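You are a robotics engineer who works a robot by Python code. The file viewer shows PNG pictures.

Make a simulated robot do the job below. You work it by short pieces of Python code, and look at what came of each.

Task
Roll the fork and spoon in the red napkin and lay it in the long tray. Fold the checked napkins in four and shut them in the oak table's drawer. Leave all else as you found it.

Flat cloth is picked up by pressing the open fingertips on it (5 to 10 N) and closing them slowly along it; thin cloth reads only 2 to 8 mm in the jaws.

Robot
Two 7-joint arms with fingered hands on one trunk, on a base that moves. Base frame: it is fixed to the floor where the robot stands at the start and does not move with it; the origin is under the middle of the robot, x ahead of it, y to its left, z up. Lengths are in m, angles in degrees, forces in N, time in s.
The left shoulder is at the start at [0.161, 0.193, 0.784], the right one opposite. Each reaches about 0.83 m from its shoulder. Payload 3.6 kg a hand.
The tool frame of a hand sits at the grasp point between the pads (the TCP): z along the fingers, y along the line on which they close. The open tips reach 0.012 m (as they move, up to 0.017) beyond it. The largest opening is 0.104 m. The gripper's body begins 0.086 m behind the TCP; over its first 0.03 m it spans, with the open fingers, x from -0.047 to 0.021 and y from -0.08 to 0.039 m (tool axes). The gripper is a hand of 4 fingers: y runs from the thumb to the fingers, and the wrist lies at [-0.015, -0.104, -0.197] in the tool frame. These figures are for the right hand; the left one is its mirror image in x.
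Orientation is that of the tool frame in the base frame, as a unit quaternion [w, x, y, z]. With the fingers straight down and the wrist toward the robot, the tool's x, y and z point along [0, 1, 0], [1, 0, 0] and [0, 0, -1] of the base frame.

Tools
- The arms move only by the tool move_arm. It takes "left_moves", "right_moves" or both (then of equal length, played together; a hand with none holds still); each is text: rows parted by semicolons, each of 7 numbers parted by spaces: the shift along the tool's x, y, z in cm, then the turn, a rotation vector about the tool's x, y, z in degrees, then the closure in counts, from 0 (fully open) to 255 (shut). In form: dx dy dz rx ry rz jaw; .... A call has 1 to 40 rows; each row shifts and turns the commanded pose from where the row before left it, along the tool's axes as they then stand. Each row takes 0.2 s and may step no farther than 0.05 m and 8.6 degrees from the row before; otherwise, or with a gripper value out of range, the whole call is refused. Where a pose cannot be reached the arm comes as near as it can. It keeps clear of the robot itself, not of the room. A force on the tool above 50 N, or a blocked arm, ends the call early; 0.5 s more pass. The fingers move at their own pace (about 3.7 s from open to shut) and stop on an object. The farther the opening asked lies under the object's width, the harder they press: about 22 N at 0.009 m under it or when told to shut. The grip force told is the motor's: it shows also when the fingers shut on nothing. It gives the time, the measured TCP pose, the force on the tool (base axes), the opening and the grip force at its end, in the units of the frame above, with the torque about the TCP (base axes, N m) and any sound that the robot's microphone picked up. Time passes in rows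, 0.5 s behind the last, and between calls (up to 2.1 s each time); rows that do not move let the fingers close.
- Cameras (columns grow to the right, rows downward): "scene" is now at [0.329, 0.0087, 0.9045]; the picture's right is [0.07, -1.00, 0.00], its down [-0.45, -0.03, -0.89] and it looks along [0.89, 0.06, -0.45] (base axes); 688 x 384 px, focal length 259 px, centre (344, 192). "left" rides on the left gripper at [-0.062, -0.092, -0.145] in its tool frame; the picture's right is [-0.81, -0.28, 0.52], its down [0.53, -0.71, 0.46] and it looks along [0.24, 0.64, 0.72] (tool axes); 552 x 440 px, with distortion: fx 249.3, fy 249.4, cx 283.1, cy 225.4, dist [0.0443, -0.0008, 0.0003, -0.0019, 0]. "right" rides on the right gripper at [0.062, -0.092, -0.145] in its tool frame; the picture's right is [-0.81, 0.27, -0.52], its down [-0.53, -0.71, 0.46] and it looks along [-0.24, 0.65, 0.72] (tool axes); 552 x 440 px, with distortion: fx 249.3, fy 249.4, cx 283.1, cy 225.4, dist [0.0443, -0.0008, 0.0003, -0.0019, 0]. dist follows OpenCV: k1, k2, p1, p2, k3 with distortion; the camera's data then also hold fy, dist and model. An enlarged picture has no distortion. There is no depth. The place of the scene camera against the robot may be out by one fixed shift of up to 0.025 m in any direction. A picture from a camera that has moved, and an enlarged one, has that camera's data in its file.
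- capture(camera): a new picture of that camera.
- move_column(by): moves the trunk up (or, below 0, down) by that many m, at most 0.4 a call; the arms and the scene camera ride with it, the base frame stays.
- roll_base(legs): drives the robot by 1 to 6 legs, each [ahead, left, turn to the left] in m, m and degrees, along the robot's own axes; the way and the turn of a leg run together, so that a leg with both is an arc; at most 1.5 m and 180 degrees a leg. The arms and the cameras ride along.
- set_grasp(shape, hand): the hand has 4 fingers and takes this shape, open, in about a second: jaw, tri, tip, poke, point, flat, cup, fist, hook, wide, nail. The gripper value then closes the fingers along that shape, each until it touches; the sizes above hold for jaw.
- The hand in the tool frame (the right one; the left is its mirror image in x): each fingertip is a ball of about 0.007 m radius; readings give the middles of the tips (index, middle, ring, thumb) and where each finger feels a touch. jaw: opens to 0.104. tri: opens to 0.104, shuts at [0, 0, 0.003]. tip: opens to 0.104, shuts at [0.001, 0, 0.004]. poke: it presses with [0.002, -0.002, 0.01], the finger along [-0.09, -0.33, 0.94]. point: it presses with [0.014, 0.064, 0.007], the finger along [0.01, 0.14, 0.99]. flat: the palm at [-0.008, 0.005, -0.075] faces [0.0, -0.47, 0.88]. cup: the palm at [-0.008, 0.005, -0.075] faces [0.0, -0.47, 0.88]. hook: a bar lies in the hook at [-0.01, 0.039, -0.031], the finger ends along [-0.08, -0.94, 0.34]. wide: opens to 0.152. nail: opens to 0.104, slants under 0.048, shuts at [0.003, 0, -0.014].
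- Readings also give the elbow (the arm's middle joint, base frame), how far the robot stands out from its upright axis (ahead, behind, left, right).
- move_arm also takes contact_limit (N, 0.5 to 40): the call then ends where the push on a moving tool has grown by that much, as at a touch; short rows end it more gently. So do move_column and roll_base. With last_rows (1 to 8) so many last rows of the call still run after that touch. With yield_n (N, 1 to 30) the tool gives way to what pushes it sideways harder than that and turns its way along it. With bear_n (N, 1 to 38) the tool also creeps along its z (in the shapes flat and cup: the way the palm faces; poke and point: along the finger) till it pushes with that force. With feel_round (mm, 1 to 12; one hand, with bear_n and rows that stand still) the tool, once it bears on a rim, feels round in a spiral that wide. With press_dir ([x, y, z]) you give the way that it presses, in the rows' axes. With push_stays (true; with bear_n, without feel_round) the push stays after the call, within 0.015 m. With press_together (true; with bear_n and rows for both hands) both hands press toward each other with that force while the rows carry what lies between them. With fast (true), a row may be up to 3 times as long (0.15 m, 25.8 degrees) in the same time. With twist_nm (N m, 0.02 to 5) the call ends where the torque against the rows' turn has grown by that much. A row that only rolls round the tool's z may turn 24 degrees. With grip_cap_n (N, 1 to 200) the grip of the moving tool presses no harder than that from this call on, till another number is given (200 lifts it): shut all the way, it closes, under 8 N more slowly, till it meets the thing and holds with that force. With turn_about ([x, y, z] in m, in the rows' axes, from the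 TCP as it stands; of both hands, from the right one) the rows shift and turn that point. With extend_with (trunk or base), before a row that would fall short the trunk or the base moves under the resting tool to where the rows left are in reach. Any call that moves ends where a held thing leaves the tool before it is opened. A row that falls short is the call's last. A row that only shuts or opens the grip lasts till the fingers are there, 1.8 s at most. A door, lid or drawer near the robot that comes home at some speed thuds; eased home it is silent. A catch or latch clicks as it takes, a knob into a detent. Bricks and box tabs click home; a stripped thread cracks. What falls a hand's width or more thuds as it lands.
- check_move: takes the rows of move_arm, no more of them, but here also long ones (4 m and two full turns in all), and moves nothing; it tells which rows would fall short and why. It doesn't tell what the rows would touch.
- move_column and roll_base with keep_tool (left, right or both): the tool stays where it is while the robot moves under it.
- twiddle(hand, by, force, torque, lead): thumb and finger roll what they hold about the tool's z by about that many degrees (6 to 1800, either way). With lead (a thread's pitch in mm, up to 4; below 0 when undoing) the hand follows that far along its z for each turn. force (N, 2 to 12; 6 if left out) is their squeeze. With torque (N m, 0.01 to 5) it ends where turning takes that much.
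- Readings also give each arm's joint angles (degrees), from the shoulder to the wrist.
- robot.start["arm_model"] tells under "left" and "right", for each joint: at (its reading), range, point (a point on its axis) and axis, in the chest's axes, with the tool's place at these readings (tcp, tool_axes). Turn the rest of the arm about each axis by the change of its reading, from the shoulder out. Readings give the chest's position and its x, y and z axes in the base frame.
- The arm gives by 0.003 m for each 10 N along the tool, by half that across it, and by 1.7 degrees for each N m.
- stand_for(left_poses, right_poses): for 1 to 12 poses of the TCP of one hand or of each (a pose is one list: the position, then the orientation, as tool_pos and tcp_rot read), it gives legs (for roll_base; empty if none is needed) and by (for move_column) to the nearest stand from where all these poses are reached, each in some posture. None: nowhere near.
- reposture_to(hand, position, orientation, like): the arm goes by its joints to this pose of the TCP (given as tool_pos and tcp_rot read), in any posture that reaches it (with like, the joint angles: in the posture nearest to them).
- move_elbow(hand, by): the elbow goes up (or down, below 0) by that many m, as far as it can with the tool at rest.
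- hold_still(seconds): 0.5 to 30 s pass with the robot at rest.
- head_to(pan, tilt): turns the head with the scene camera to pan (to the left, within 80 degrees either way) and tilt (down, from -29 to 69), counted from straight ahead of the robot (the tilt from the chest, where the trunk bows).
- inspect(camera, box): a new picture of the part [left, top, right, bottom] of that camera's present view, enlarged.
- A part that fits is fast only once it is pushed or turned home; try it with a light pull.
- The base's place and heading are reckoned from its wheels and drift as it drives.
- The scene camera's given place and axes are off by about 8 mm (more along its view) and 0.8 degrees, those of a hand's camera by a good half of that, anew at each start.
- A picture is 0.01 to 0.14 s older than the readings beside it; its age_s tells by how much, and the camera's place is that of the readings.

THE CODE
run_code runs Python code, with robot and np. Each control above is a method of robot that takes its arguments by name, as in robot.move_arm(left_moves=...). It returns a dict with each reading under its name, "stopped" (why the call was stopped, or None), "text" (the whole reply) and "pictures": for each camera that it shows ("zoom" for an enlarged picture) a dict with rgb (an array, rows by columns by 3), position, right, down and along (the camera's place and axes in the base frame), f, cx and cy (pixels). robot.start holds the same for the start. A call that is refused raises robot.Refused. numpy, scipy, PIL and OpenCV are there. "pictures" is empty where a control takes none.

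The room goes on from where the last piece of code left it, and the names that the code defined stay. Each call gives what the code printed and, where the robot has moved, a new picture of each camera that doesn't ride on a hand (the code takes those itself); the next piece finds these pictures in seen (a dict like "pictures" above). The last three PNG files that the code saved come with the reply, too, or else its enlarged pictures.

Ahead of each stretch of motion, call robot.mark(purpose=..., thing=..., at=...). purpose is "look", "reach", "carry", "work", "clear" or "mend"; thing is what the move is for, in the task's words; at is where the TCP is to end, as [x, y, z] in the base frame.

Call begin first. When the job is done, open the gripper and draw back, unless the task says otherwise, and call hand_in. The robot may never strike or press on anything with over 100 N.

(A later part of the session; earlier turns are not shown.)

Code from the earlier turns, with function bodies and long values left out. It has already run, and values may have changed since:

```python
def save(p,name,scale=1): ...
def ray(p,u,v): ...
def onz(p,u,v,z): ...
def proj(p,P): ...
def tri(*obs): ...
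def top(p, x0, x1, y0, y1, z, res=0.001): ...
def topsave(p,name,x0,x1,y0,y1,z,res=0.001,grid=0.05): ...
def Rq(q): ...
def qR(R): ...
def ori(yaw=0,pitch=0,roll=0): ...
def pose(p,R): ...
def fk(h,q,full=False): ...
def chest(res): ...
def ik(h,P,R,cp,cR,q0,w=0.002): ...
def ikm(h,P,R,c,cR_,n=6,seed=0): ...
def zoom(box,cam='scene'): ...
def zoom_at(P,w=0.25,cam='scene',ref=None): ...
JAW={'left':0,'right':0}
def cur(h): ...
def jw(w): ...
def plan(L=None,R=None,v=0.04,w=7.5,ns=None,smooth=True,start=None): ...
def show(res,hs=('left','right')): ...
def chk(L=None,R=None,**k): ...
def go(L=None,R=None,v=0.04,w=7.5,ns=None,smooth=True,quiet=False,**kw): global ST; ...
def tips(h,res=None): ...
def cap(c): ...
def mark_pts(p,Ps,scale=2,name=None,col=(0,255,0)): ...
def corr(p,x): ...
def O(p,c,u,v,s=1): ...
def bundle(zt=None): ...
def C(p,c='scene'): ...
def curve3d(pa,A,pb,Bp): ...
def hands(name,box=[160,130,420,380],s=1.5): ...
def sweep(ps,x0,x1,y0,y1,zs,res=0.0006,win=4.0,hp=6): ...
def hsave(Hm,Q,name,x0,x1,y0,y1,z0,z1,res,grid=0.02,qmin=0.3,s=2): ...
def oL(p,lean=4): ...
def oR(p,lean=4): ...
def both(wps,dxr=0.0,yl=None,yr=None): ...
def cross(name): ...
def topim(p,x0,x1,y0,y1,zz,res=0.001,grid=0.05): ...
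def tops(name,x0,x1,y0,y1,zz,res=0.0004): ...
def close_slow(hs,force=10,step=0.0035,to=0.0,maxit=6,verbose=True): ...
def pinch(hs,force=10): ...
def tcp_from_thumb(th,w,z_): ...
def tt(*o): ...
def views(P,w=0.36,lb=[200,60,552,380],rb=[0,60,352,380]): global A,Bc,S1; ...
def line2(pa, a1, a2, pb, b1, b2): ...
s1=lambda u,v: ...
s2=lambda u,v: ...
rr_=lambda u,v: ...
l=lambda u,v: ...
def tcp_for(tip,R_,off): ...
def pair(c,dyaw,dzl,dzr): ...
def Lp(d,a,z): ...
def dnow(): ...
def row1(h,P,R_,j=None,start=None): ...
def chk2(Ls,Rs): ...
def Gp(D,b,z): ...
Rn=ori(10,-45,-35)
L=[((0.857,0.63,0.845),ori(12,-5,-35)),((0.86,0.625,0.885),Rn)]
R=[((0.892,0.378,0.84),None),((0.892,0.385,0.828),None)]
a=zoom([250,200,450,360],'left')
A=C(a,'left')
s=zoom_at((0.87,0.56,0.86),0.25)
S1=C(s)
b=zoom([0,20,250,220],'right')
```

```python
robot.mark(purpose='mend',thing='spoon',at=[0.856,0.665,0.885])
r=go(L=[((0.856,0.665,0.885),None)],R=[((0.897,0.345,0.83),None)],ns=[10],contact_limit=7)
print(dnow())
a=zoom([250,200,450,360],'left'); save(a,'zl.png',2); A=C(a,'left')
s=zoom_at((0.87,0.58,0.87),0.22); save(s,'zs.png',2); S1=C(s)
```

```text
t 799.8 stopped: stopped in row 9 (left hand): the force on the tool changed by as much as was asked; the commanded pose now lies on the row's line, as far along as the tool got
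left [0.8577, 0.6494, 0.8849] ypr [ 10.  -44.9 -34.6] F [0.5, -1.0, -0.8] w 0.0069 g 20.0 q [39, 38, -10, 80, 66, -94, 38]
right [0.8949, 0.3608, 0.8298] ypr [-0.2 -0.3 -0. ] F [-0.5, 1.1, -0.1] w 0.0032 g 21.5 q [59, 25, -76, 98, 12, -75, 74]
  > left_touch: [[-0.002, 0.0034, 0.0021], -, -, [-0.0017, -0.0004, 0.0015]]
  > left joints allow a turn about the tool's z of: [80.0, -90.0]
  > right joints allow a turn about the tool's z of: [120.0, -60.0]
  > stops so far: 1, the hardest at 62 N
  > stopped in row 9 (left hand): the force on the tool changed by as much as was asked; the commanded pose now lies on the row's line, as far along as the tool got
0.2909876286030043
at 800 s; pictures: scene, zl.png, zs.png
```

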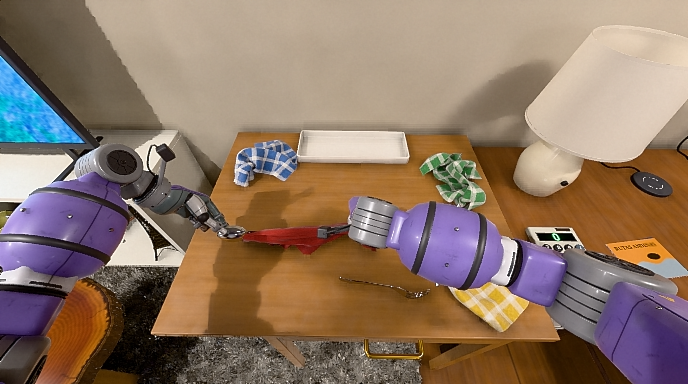

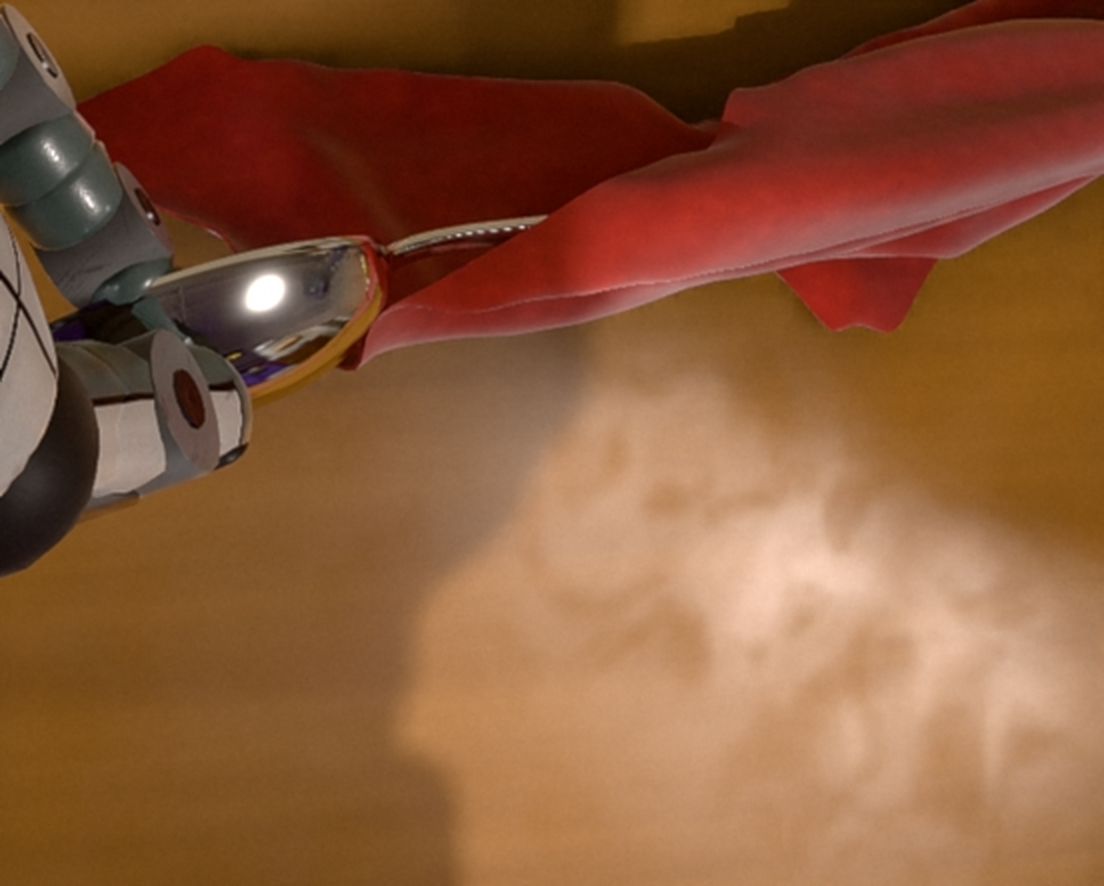

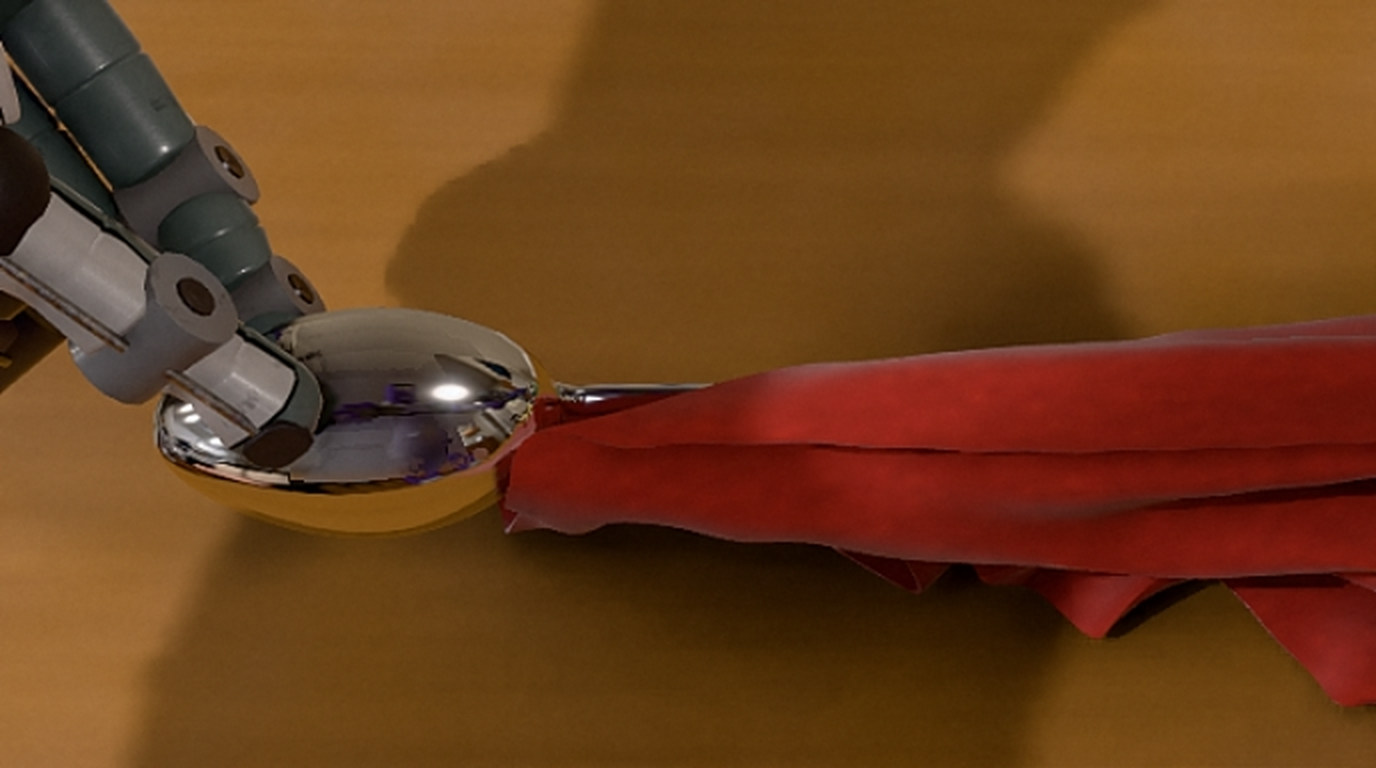

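```python
robot.mark(purpose='mend',thing='spoon',at=[0.855,0.675,0.885])
r=go(L=[((0.855,0.675,0.885),None)],R=[((0.90,0.325,0.835),None)],ns=[10],contact_limit=7)
print(dnow())
a=zoom([250,160,552,400],'left'); save(a,'zl.png',2); A=C(a,'left')
s=zoom_at((0.87,0.55,0.87),0.32); save(s,'zs.png',2); S1=C(s)
```

```text
t 801.6 stopped: stopped in row 6 (right hand): the force on the tool changed by as much as was asked; the commanded pose now lies on the row's line, as far along as the tool got
left [0.8564, 0.6552, 0.8842] ypr [  9.7 -44.9 -34.9] F [0.8, -4.8, -1.3] w 0.0062 g 20.3 q [38, 38, -10, 79, 67, -94, 36]
right [0.8954, 0.3517, 0.8314] ypr [ 0.3 -0.5  0.5] F [-1.1, 4.8, 0.3] w 0.0031 g 22.1 q [59, 27, -75, 99, 13, -74, 73]
  > left_touch: [[-0.0007, 0.0029, 0.0019], -, -, [-0.0014, -0.0015, 0.0023]]
  > left joints allow a turn about the tool's z of: [70.0, -90.0]
  > right joints allow a turn about the tool's z of: [130.0, -60.0]
  > stops so far: 1, the hardest at 62 N
  > stopped in row 6 (right hand): the force on the tool changed by as much as was asked; the commanded pose now lies on the row's line, as far along as the tool got
0.30599550650295504
at 802 s; pictures: scene, zl.png, zs.png
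```

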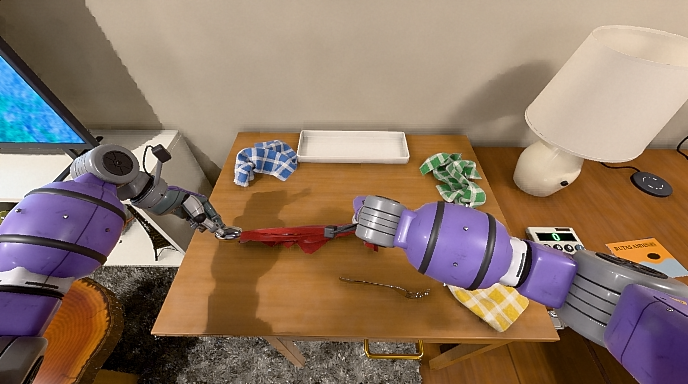

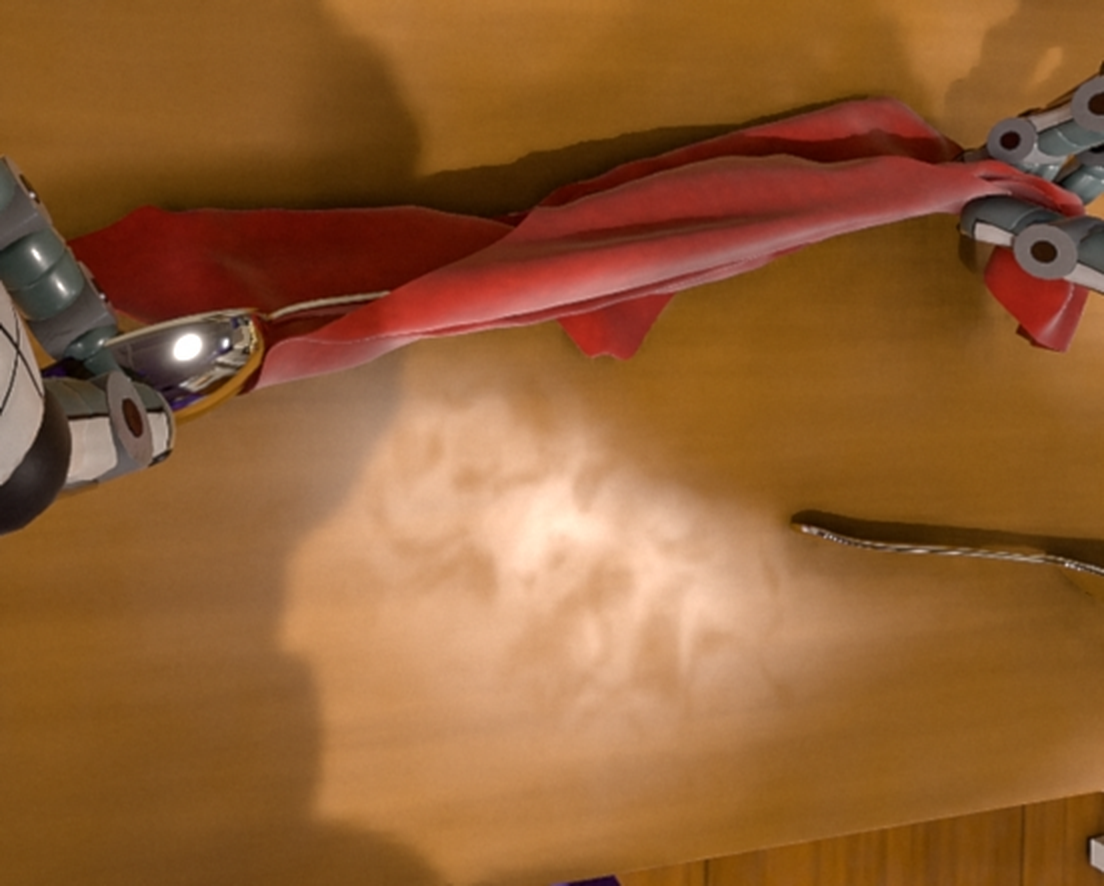

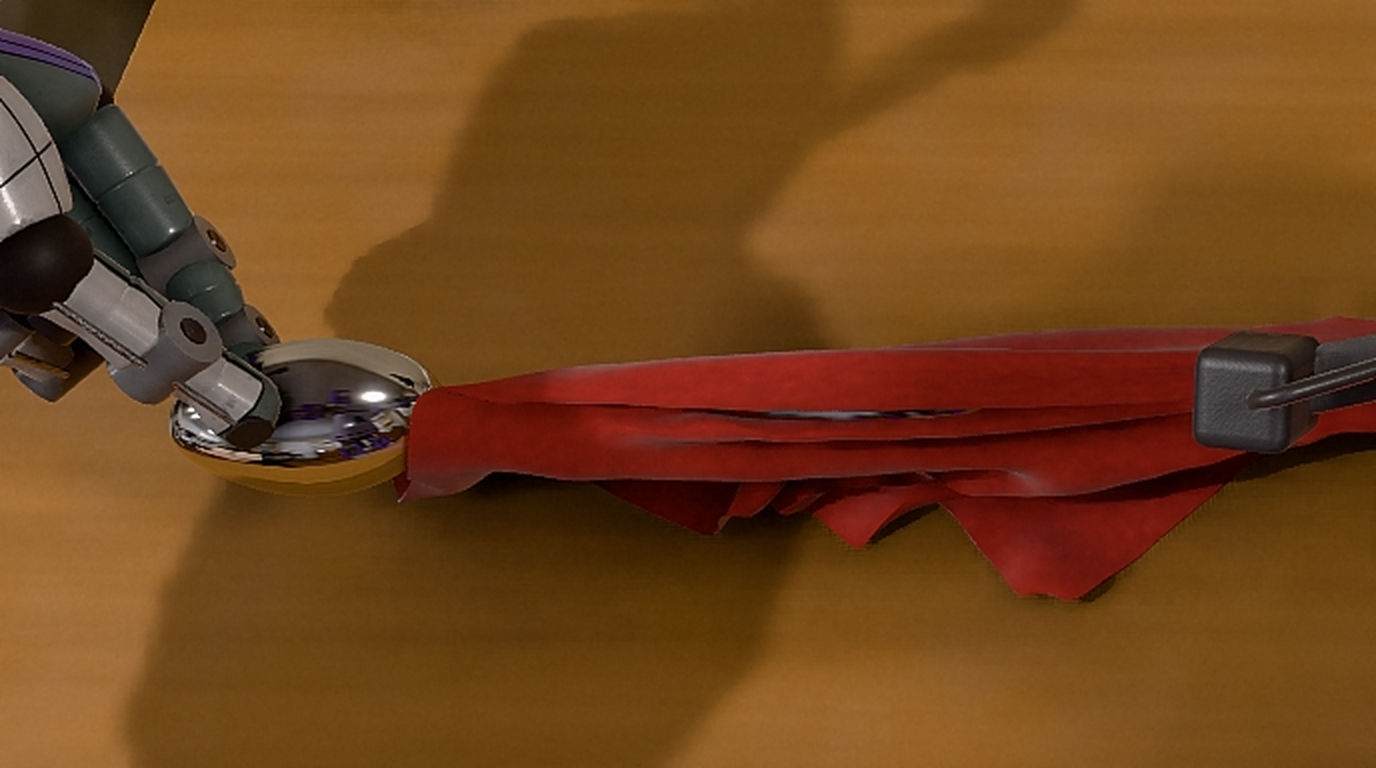

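```python
a=zoom([295,228,365,284],'left'); save(a,'zl.png',2); A=C(a,'left')
s=zoom([215,218,270,249]); save(s,'zs.png',2); S1=C(s)
```

```text
at 802 s; pictures: zl.png, zs.png
```

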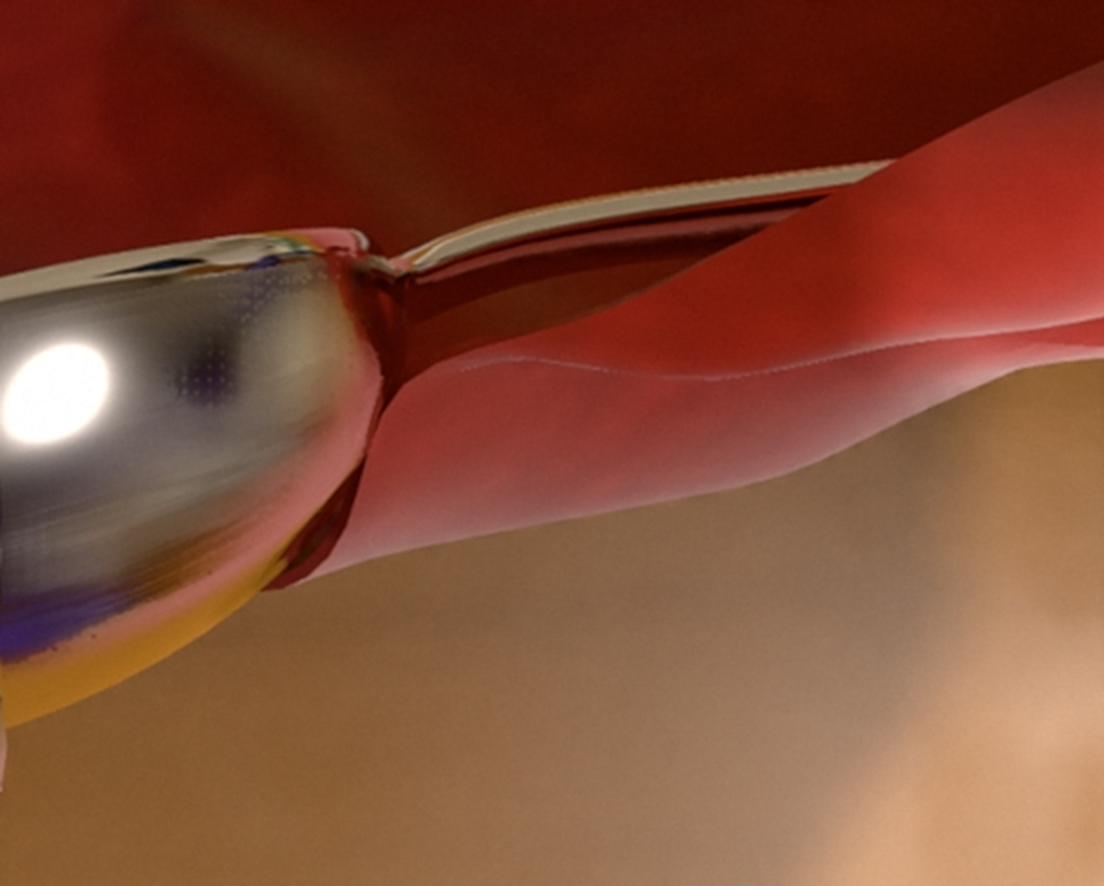

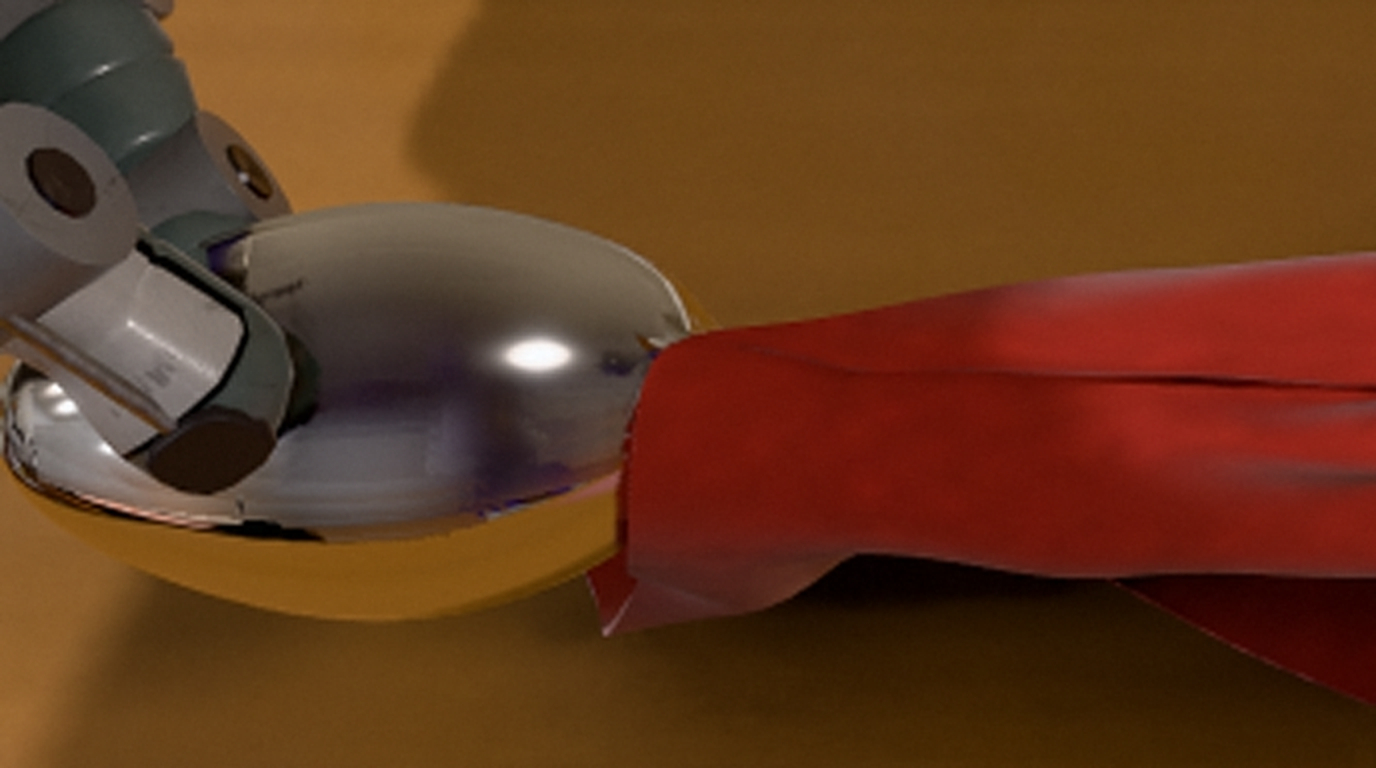

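```python
robot.mark(purpose='mend',thing='spoon',at=[0.855,0.675,0.884])
r=go(L=[((0.855,0.672,0.884),None)],R=[((0.899,0.33,0.838),None)],ns=[14],contact_limit=7,grip_cap_n=200)
print(dnow())
a=zoom([250,160,552,400],'left'); save(a,'zl.png',2); A=C(a,'left')
s=zoom_at((0.87,0.55,0.87),0.32); save(s,'zs.png',2); S1=C(s)
```

```text
t 805.4 stopped: None
left [0.8558, 0.6738, 0.8849] ypr [ 10.  -44.9 -34.6] F [0.3, 0.6, -0.2] w 0.0062 g 22.3 q [39, 40, -9, 77, 67, -94, 34]
right [0.8994, 0.3268, 0.8371] ypr [-0.2 -0.6 -0.1] F [-0.4, -0.8, -0.3] w 0.0031 g 21.5 q [59, 31, -74, 101, 14, -74, 72]
  > left_touch: [[-0.0012, 0.0017, 0.0018], -, -, [-0.001, -0.0003, 0.0017]]
  > left joints allow a turn about the tool's z of: [70.0, -90.0]
  > right joints allow a turn about the tool's z of: [140.0, -160.0]
  > stops so far: 1, the hardest at 62 N
0.3497284089118297
at 805 s; pictures: scene, zl.png, zs.png
```

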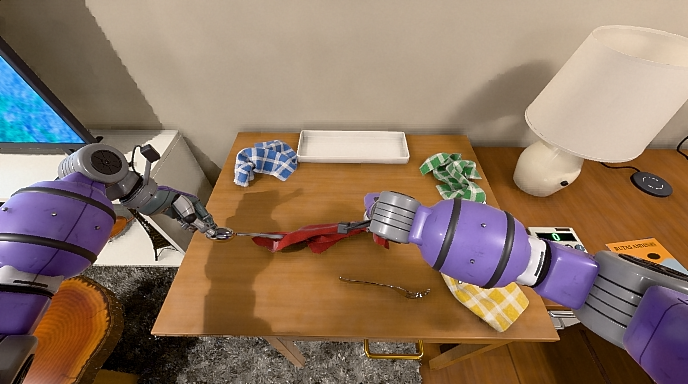

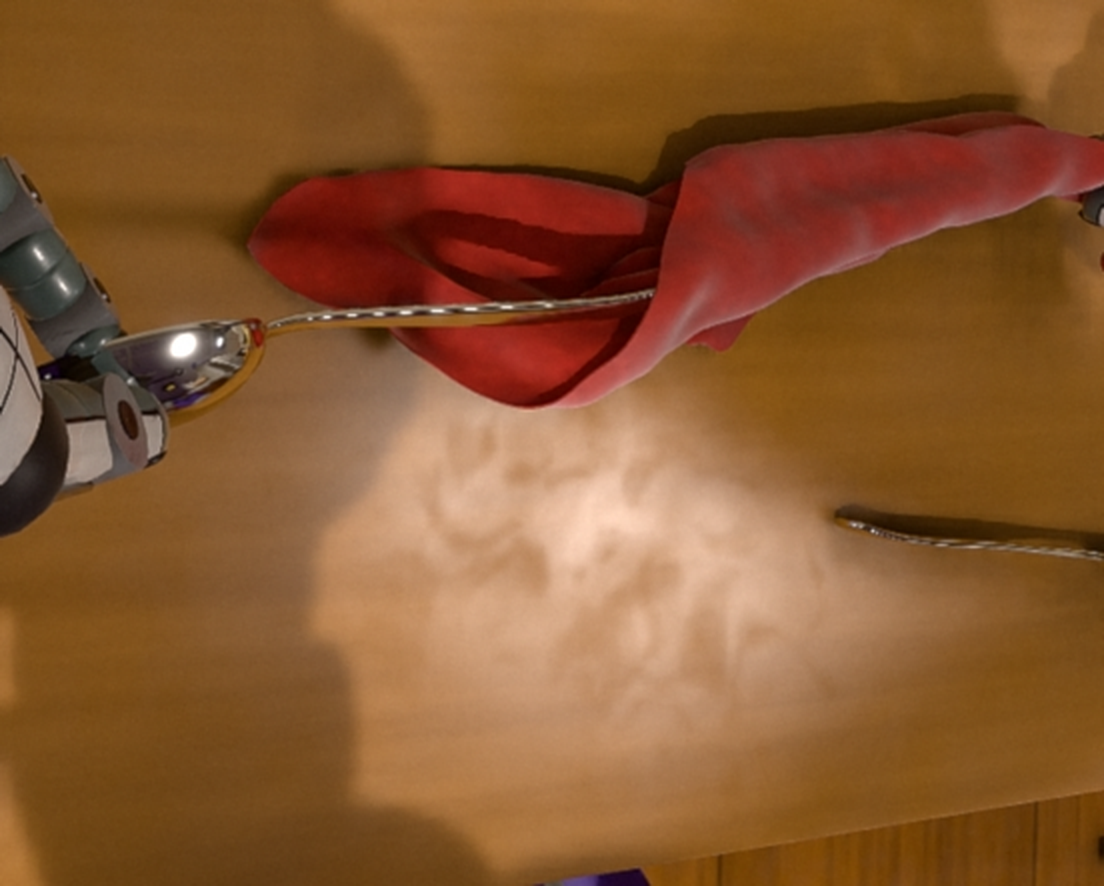

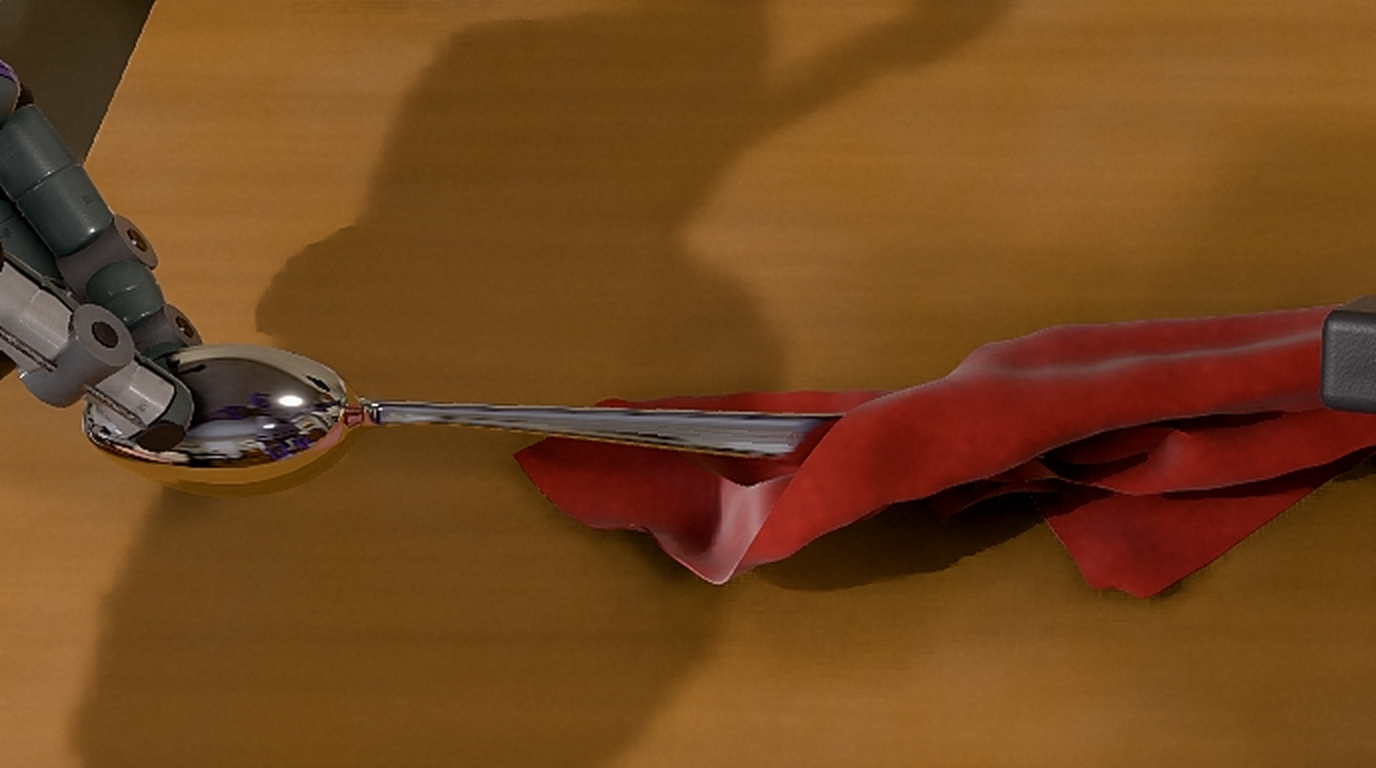

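```python
robot.mark(purpose='mend',thing='red napkin',at=[0.93,0.25,0.825])
r=go(L=[((0.856,0.685,0.885),None),((0.86,0.695,0.882),None)],R=[((0.908,0.29,0.835),None),((0.93,0.25,0.825),None)],ns=[4,4],contact_limit=7)
a=zoom([230,140,552,400],'left'); save(a,'zl.png',2); A=C(a,'left')
s=zoom_at((0.88,0.48,0.83),0.62); save(s,'zs.png',2); S1=C(s)
```

```text
t 807.5 stopped: stopped in row 4 (right hand): the force on the tool changed by as much as was asked; the commanded pose now lies on the row's line, as far along as the tool got
left [0.8556, 0.6802, 0.8844] ypr [ 10.  -44.9 -34.6] F [0.3, 0.9, 0.0] w 0.0062 g 22.1 q [39, 40, -9, 76, 68, -94, 33]
right [0.9048, 0.2995, 0.8367] ypr [ 0.  -0.4  0.1] F [-0.3, -0.7, -0.4] w 0.0031 g 22.4 q [58, 35, -72, 102, 16, -70, 70]
  > left_touch: [[-0.0006, 0.0025, 0.0021], -, -, [-0.0008, -0.0007, 0.0023]]
  > left joints allow a turn about the tool's z of: [70.0, -90.0]
  > right joints allow a turn about the tool's z of: [150.0, -160.0]
  > stops so far: 1, the hardest at 62 N
  > stopped in row 4 (right hand): the force on the tool changed by as much as was asked; the commanded pose now lies on the row's line, as far along as the tool got
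at 808 s; pictures: scene, zl.png, zs.png
```

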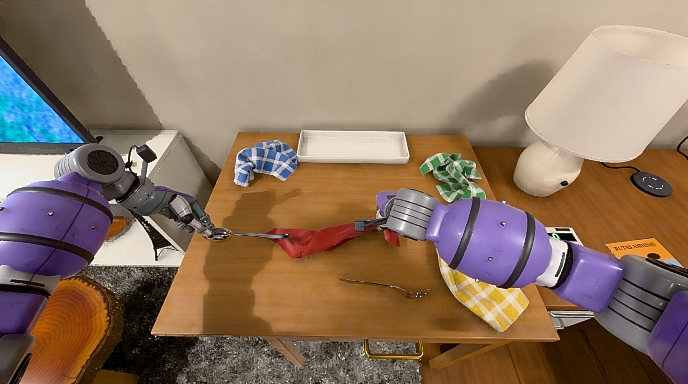

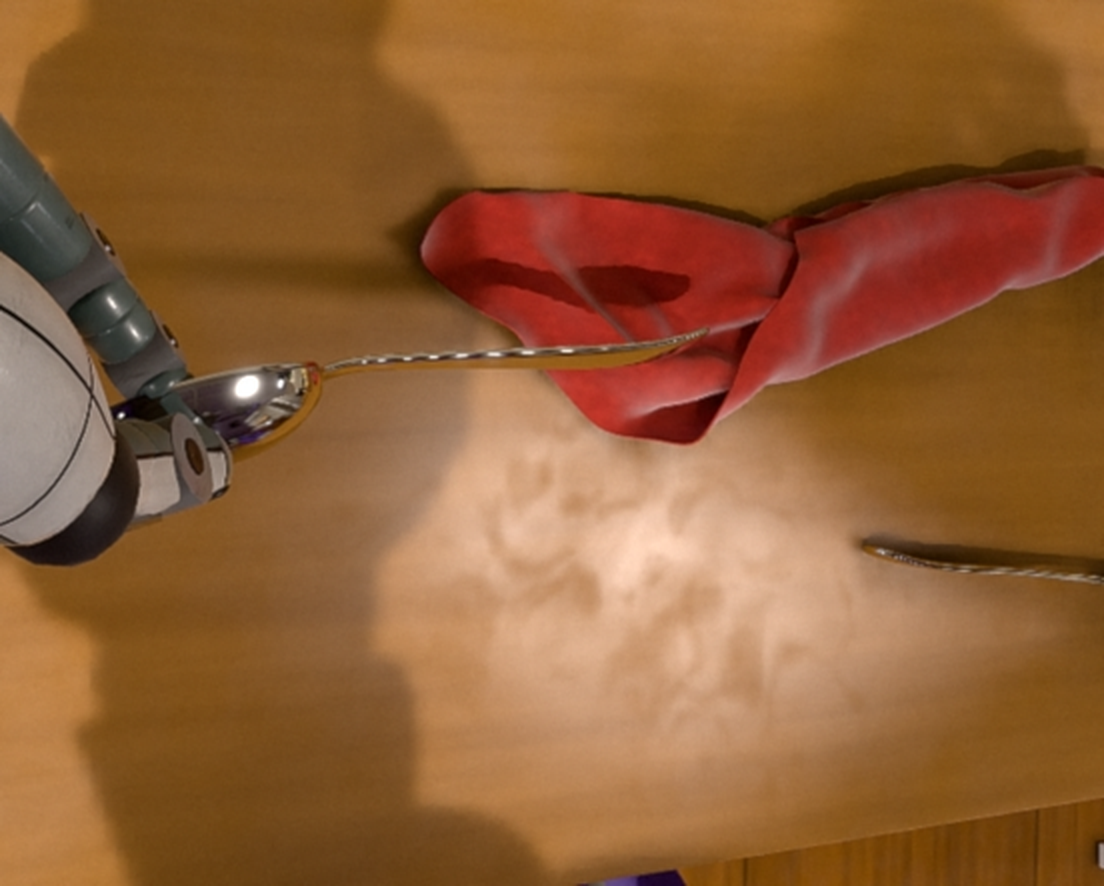

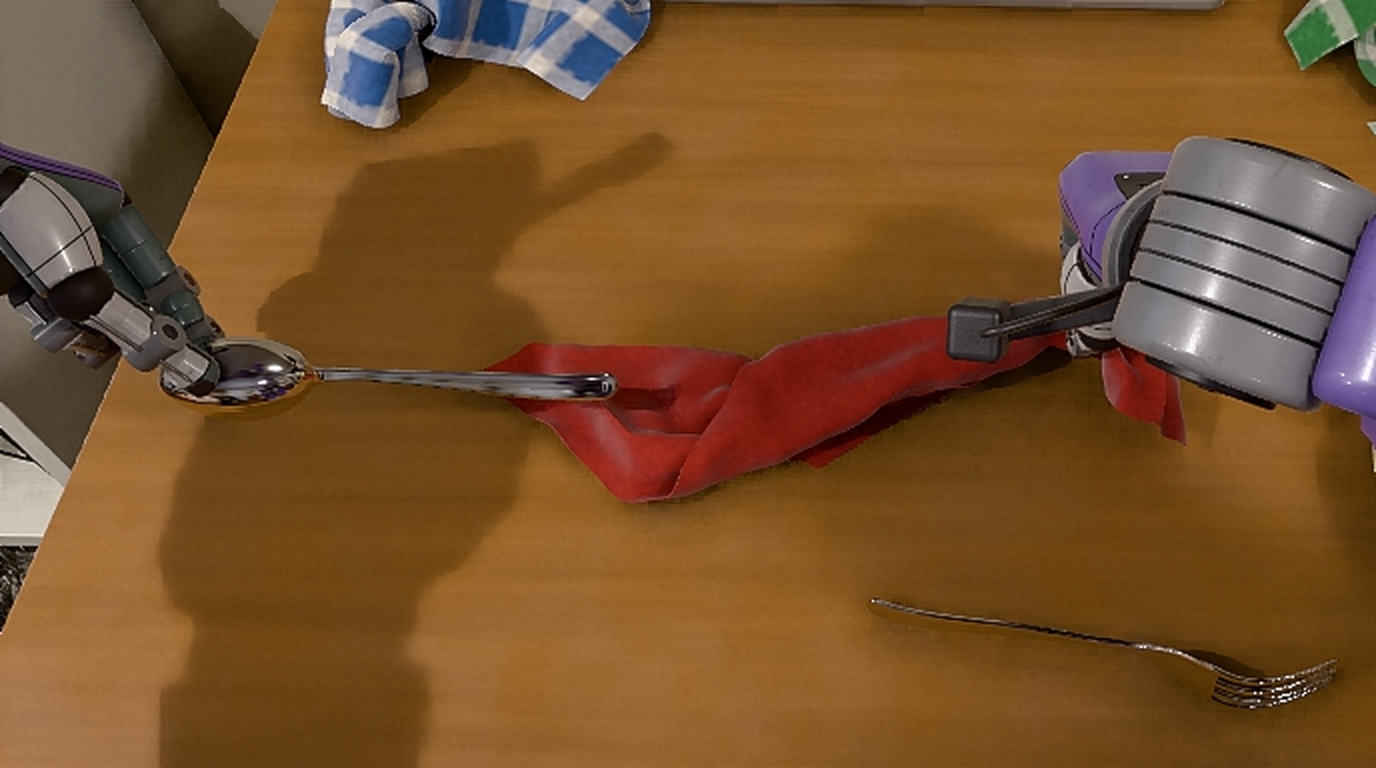

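```python
E,e=tri((A,708/2,330/2),(S1,617/2,386/2)); N_,e2=tri((A,325/2,372/2),(S1,318/2,375/2))
pL,RL=cur('left'); Et=RL.inv().apply(E-pL); Nt=RL.inv().apply(N_-pL); print(E,e,N_,e2,Et,Nt)
for yaw,pit,rol in [(-20,15,-35),(-20,20,-30),(-20,20,-25),(-20,25,-25),(-20,25,-35),(-20,25,-40)]:
    R_=ori(yaw,pit,rol); print(yaw,pit,rol,R_.apply(Et).round(3),R_.apply(Nt).round(3))
```

```text
[0.871  0.5143 0.847 ] [0.0012, 0.0012] [0.865  0.6398 0.8652] [0.0006, 0.0006] [-0.1162  0.0167  0.124 ] [-0.0273  0.0151  0.0334]
-20 15 -35 [-0.033 -0.165 -0.029] [ 0.002 -0.045 -0.007]
-20 20 -30 [-0.025 -0.164 -0.041] [ 0.004 -0.045 -0.009]
-20 20 -25 [-0.019 -0.161 -0.054] [ 0.006 -0.044 -0.012]
-20 25 -25 [-0.015 -0.163 -0.05 ] [ 0.007 -0.044 -0.011]
-20 25 -35 [-0.029 -0.167 -0.025] [ 0.003 -0.045 -0.004]
-20 25 -40 [-0.035 -0.167 -0.011] [ 0.002 -0.046 -0.001]
at 808 s; pictures: none, as the robot has not moved
```

```python
Rk=ori(-24,18,-42)
print(Rk.apply(Et))
L=[((0.865,0.695,0.875),ori(-8,-12,-39)),((0.868,0.705,0.832),Rk)]; R=[((0.92,0.27,0.833),None),((0.93,0.25,0.825),None)]
c=robot.check_move(**plan(L,R,ns=[5,6])[0]); print(c['text'])
if 'every row' in c['text']:
    robot.mark(purpose='mend',thing='spoon',at=[0.868,0.705,0.82])
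    r=go(L=L,R=R,ns=[5,6])
    r=go(L=[((0.868,0.705,0.816),None)],ns=[5],contact_limit=2.5)
    a=zoom([200,140,552,400],'left'); save(a,'zl.png',2); A=C(a,'left')
    s=zoom_at((0.85,0.6,0.82),0.4); save(s,'zs.png',2); S1=C(s)
    print(tips('left'))
```

```text
[-0.0503 -0.163  -0.0085]
every row is in reach
left fingertips at the last pose, as now bent (base frame): [[0.872, 0.7, 0.834], [0.874, 0.753, 0.868], [0.88, 0.767, 0.861], [0.863, 0.705, 0.831]]
right fingertips at the last pose, as now bent (base frame): [[0.941, 0.254, 0.821], [0.937, 0.24, 0.822], [0.934, 0.222, 0.824], [0.926, 0.254, 0.824]]
t 810.3 stopped: None
left [0.8681, 0.7043, 0.8328] ypr [-24.  18. -42.] F [0.4, 0.9, 0.0] w 0.0062 g 22.2 q [34, 32, 10, 48, 96, -83, -60]
right [0.9305, 0.2497, 0.8242] ypr [ 0.  -0.4  0.1] F [-0.4, -0.6, -0.4] w 0.0031 g 21.8 q [58, 39, -71, 96, 20, -62, 65]
  > left_touch: [[-0.0013, 0.002, 0.0021], -, -, [0.0001, -0.0014, 0.0024]]
  > left joints allow a turn about the tool's z of: [10.0, -170.0]
  > right joints allow a turn about the tool's z of: [130.0, -50.0]
  > stops so far: 1, the hardest at 62 N
t 812.2 stopped: stopped in row 5 (left hand): the force on the tool changed by as much as was asked; the commanded pose now lies on the row's line, as far along as the tool got
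left [0.8677, 0.7055, 0.8172] ypr [-24.1  17.6 -41.8] F [0.2, 0.6, 1.3] w 0.0069 g 21.5 q [36, 32, 9, 42, 96, -83, -64]
  > left_touch: [[0.0006, 0.0024, 0.002], -, -, [-0.0002, -0.0011, 0.0018]]
  > left joints allow a turn about the tool's z of: [10.0, -170.0]
  > stops so far: 1, the hardest at 62 N
  > stopped in row 5 (left hand): the force on the tool changed by as much as was asked; the commanded pose now lies on the row's line, as far along as the tool got
[[0.871  0.701  0.8188]
 [0.8732 0.7532 0.8524]
 [0.8801 0.7686 0.846 ]
 [0.8624 0.7077 0.8144]]
at 812 s; pictures: scene, zl.png, zs.png
```

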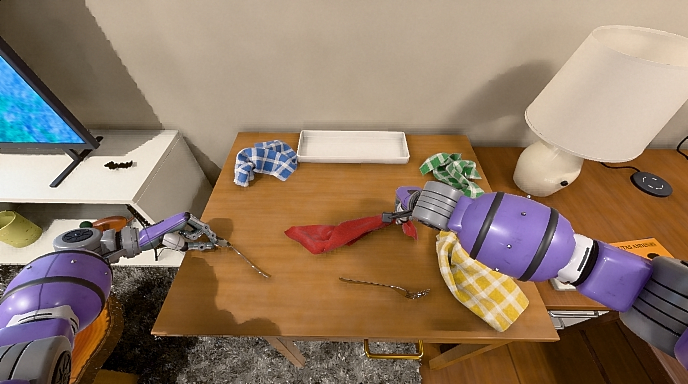

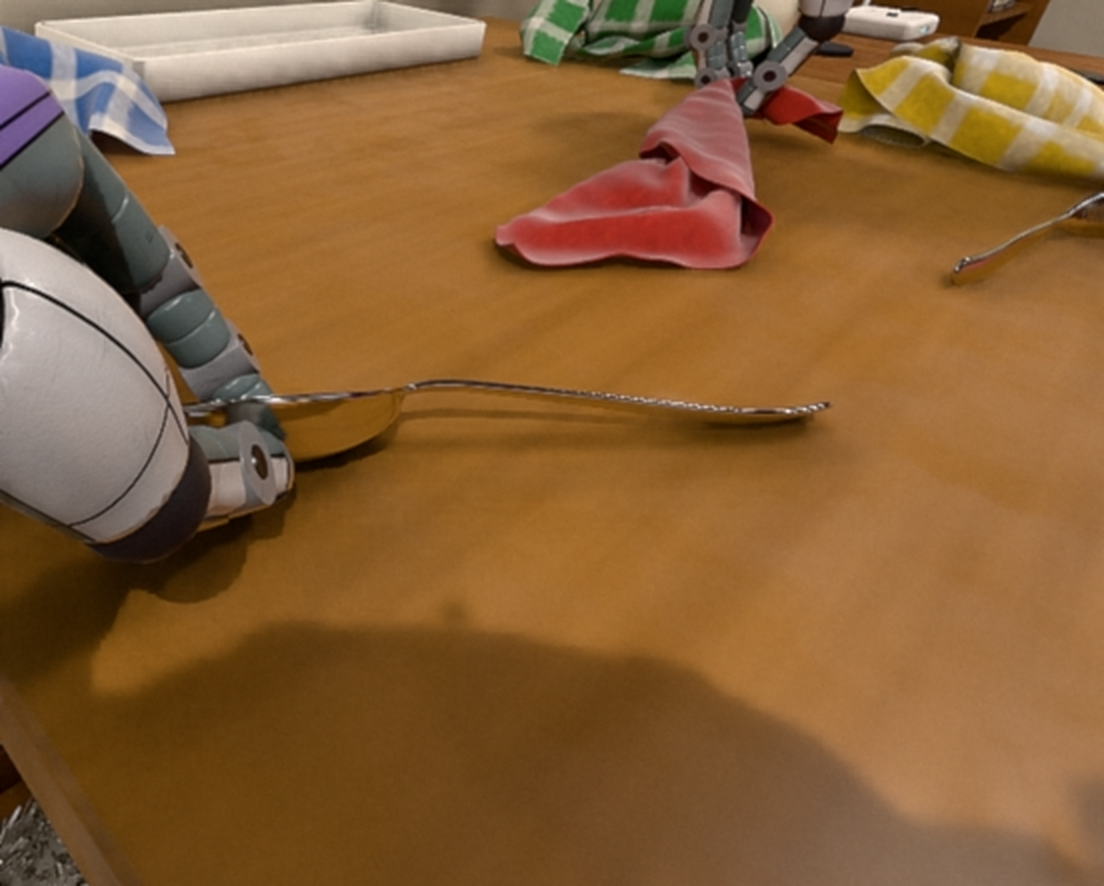

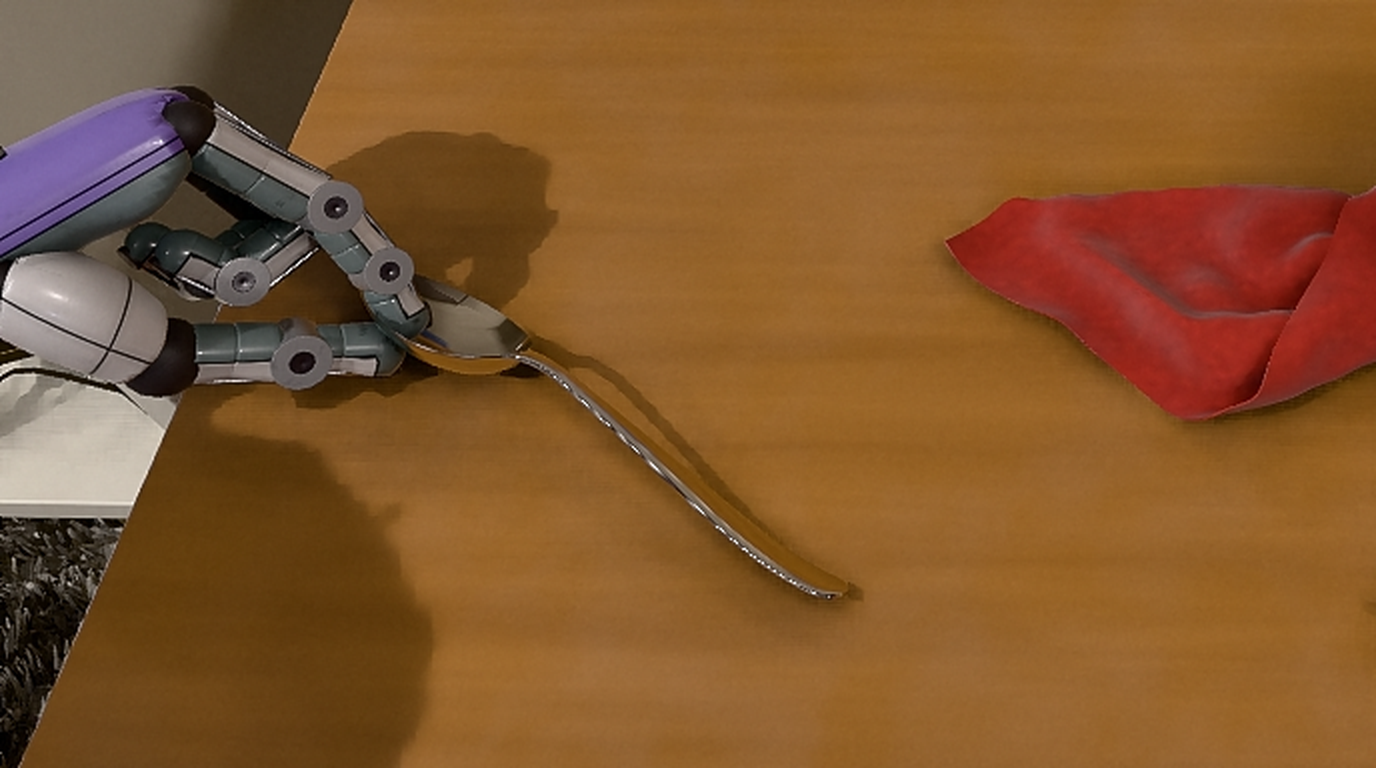

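```python
robot.mark(purpose='clear',thing='spoon',at=[0.86,0.70,0.90])
pL,RL=cur('left'); pR,RR=cur('right')
r=go(L=[(pL+[0,0,0.003],None,jw(0.022)),(pL+[-0.004,0.012,0.012],None,jw(0.034)),(pL+[-0.006,0.025,0.04],ori(-20,10,-36),jw(0.04)),((0.87,0.67,0.92),ori(-8,0,-15),jw(0.05))],
     R=[(None,None,jw(0.022)),(pR+[0,0,0.008],None,jw(0.04)),(pR+[0,-0.005,0.04],None,jw(0.05)),((0.92,0.20,0.93),ori(0,0,10),jw(0.05))],ns=[6,4,3,4])
ST=robot.set_grasp(shape='jaw',hand='left'); JAW['left']=0
s=zoom_at((0.88,0.46,0.81),0.66); save(s,'zs.png',2); S1=C(s)
a=zoom([200,140,552,400],'left'); save(a,'zl.png',2); A=C(a,'left')
b=zoom([60,160,352,392],'right'); save(b,'zr.png',2); Bc=C(b,'right')
```

```text
t 817.1 stopped: None
left [0.8698, 0.6694, 0.9201] ypr [ -7.8   0.1 -15.2] F [0.4, 0.7, 0.6] w 0.049 g 0.0 q [18, 41, 3, 110, 54, -70, 8]
right [0.9203, 0.2002, 0.9298] ypr [ 0.1 -0.2 10.2] F [-0.3, -0.8, -0.7] w 0.0496 g 0.1 q [62, 56, -62, 111, 39, -58, 61]
  > left joints allow a turn about the tool's z of: [180.0, -80.0]
  > right joints allow a turn about the tool's z of: [130.0, -190.0]
  > stops so far: 1, the hardest at 62 N
at 818 s; pictures: scene, zs.png, zl.png, zr.png
```

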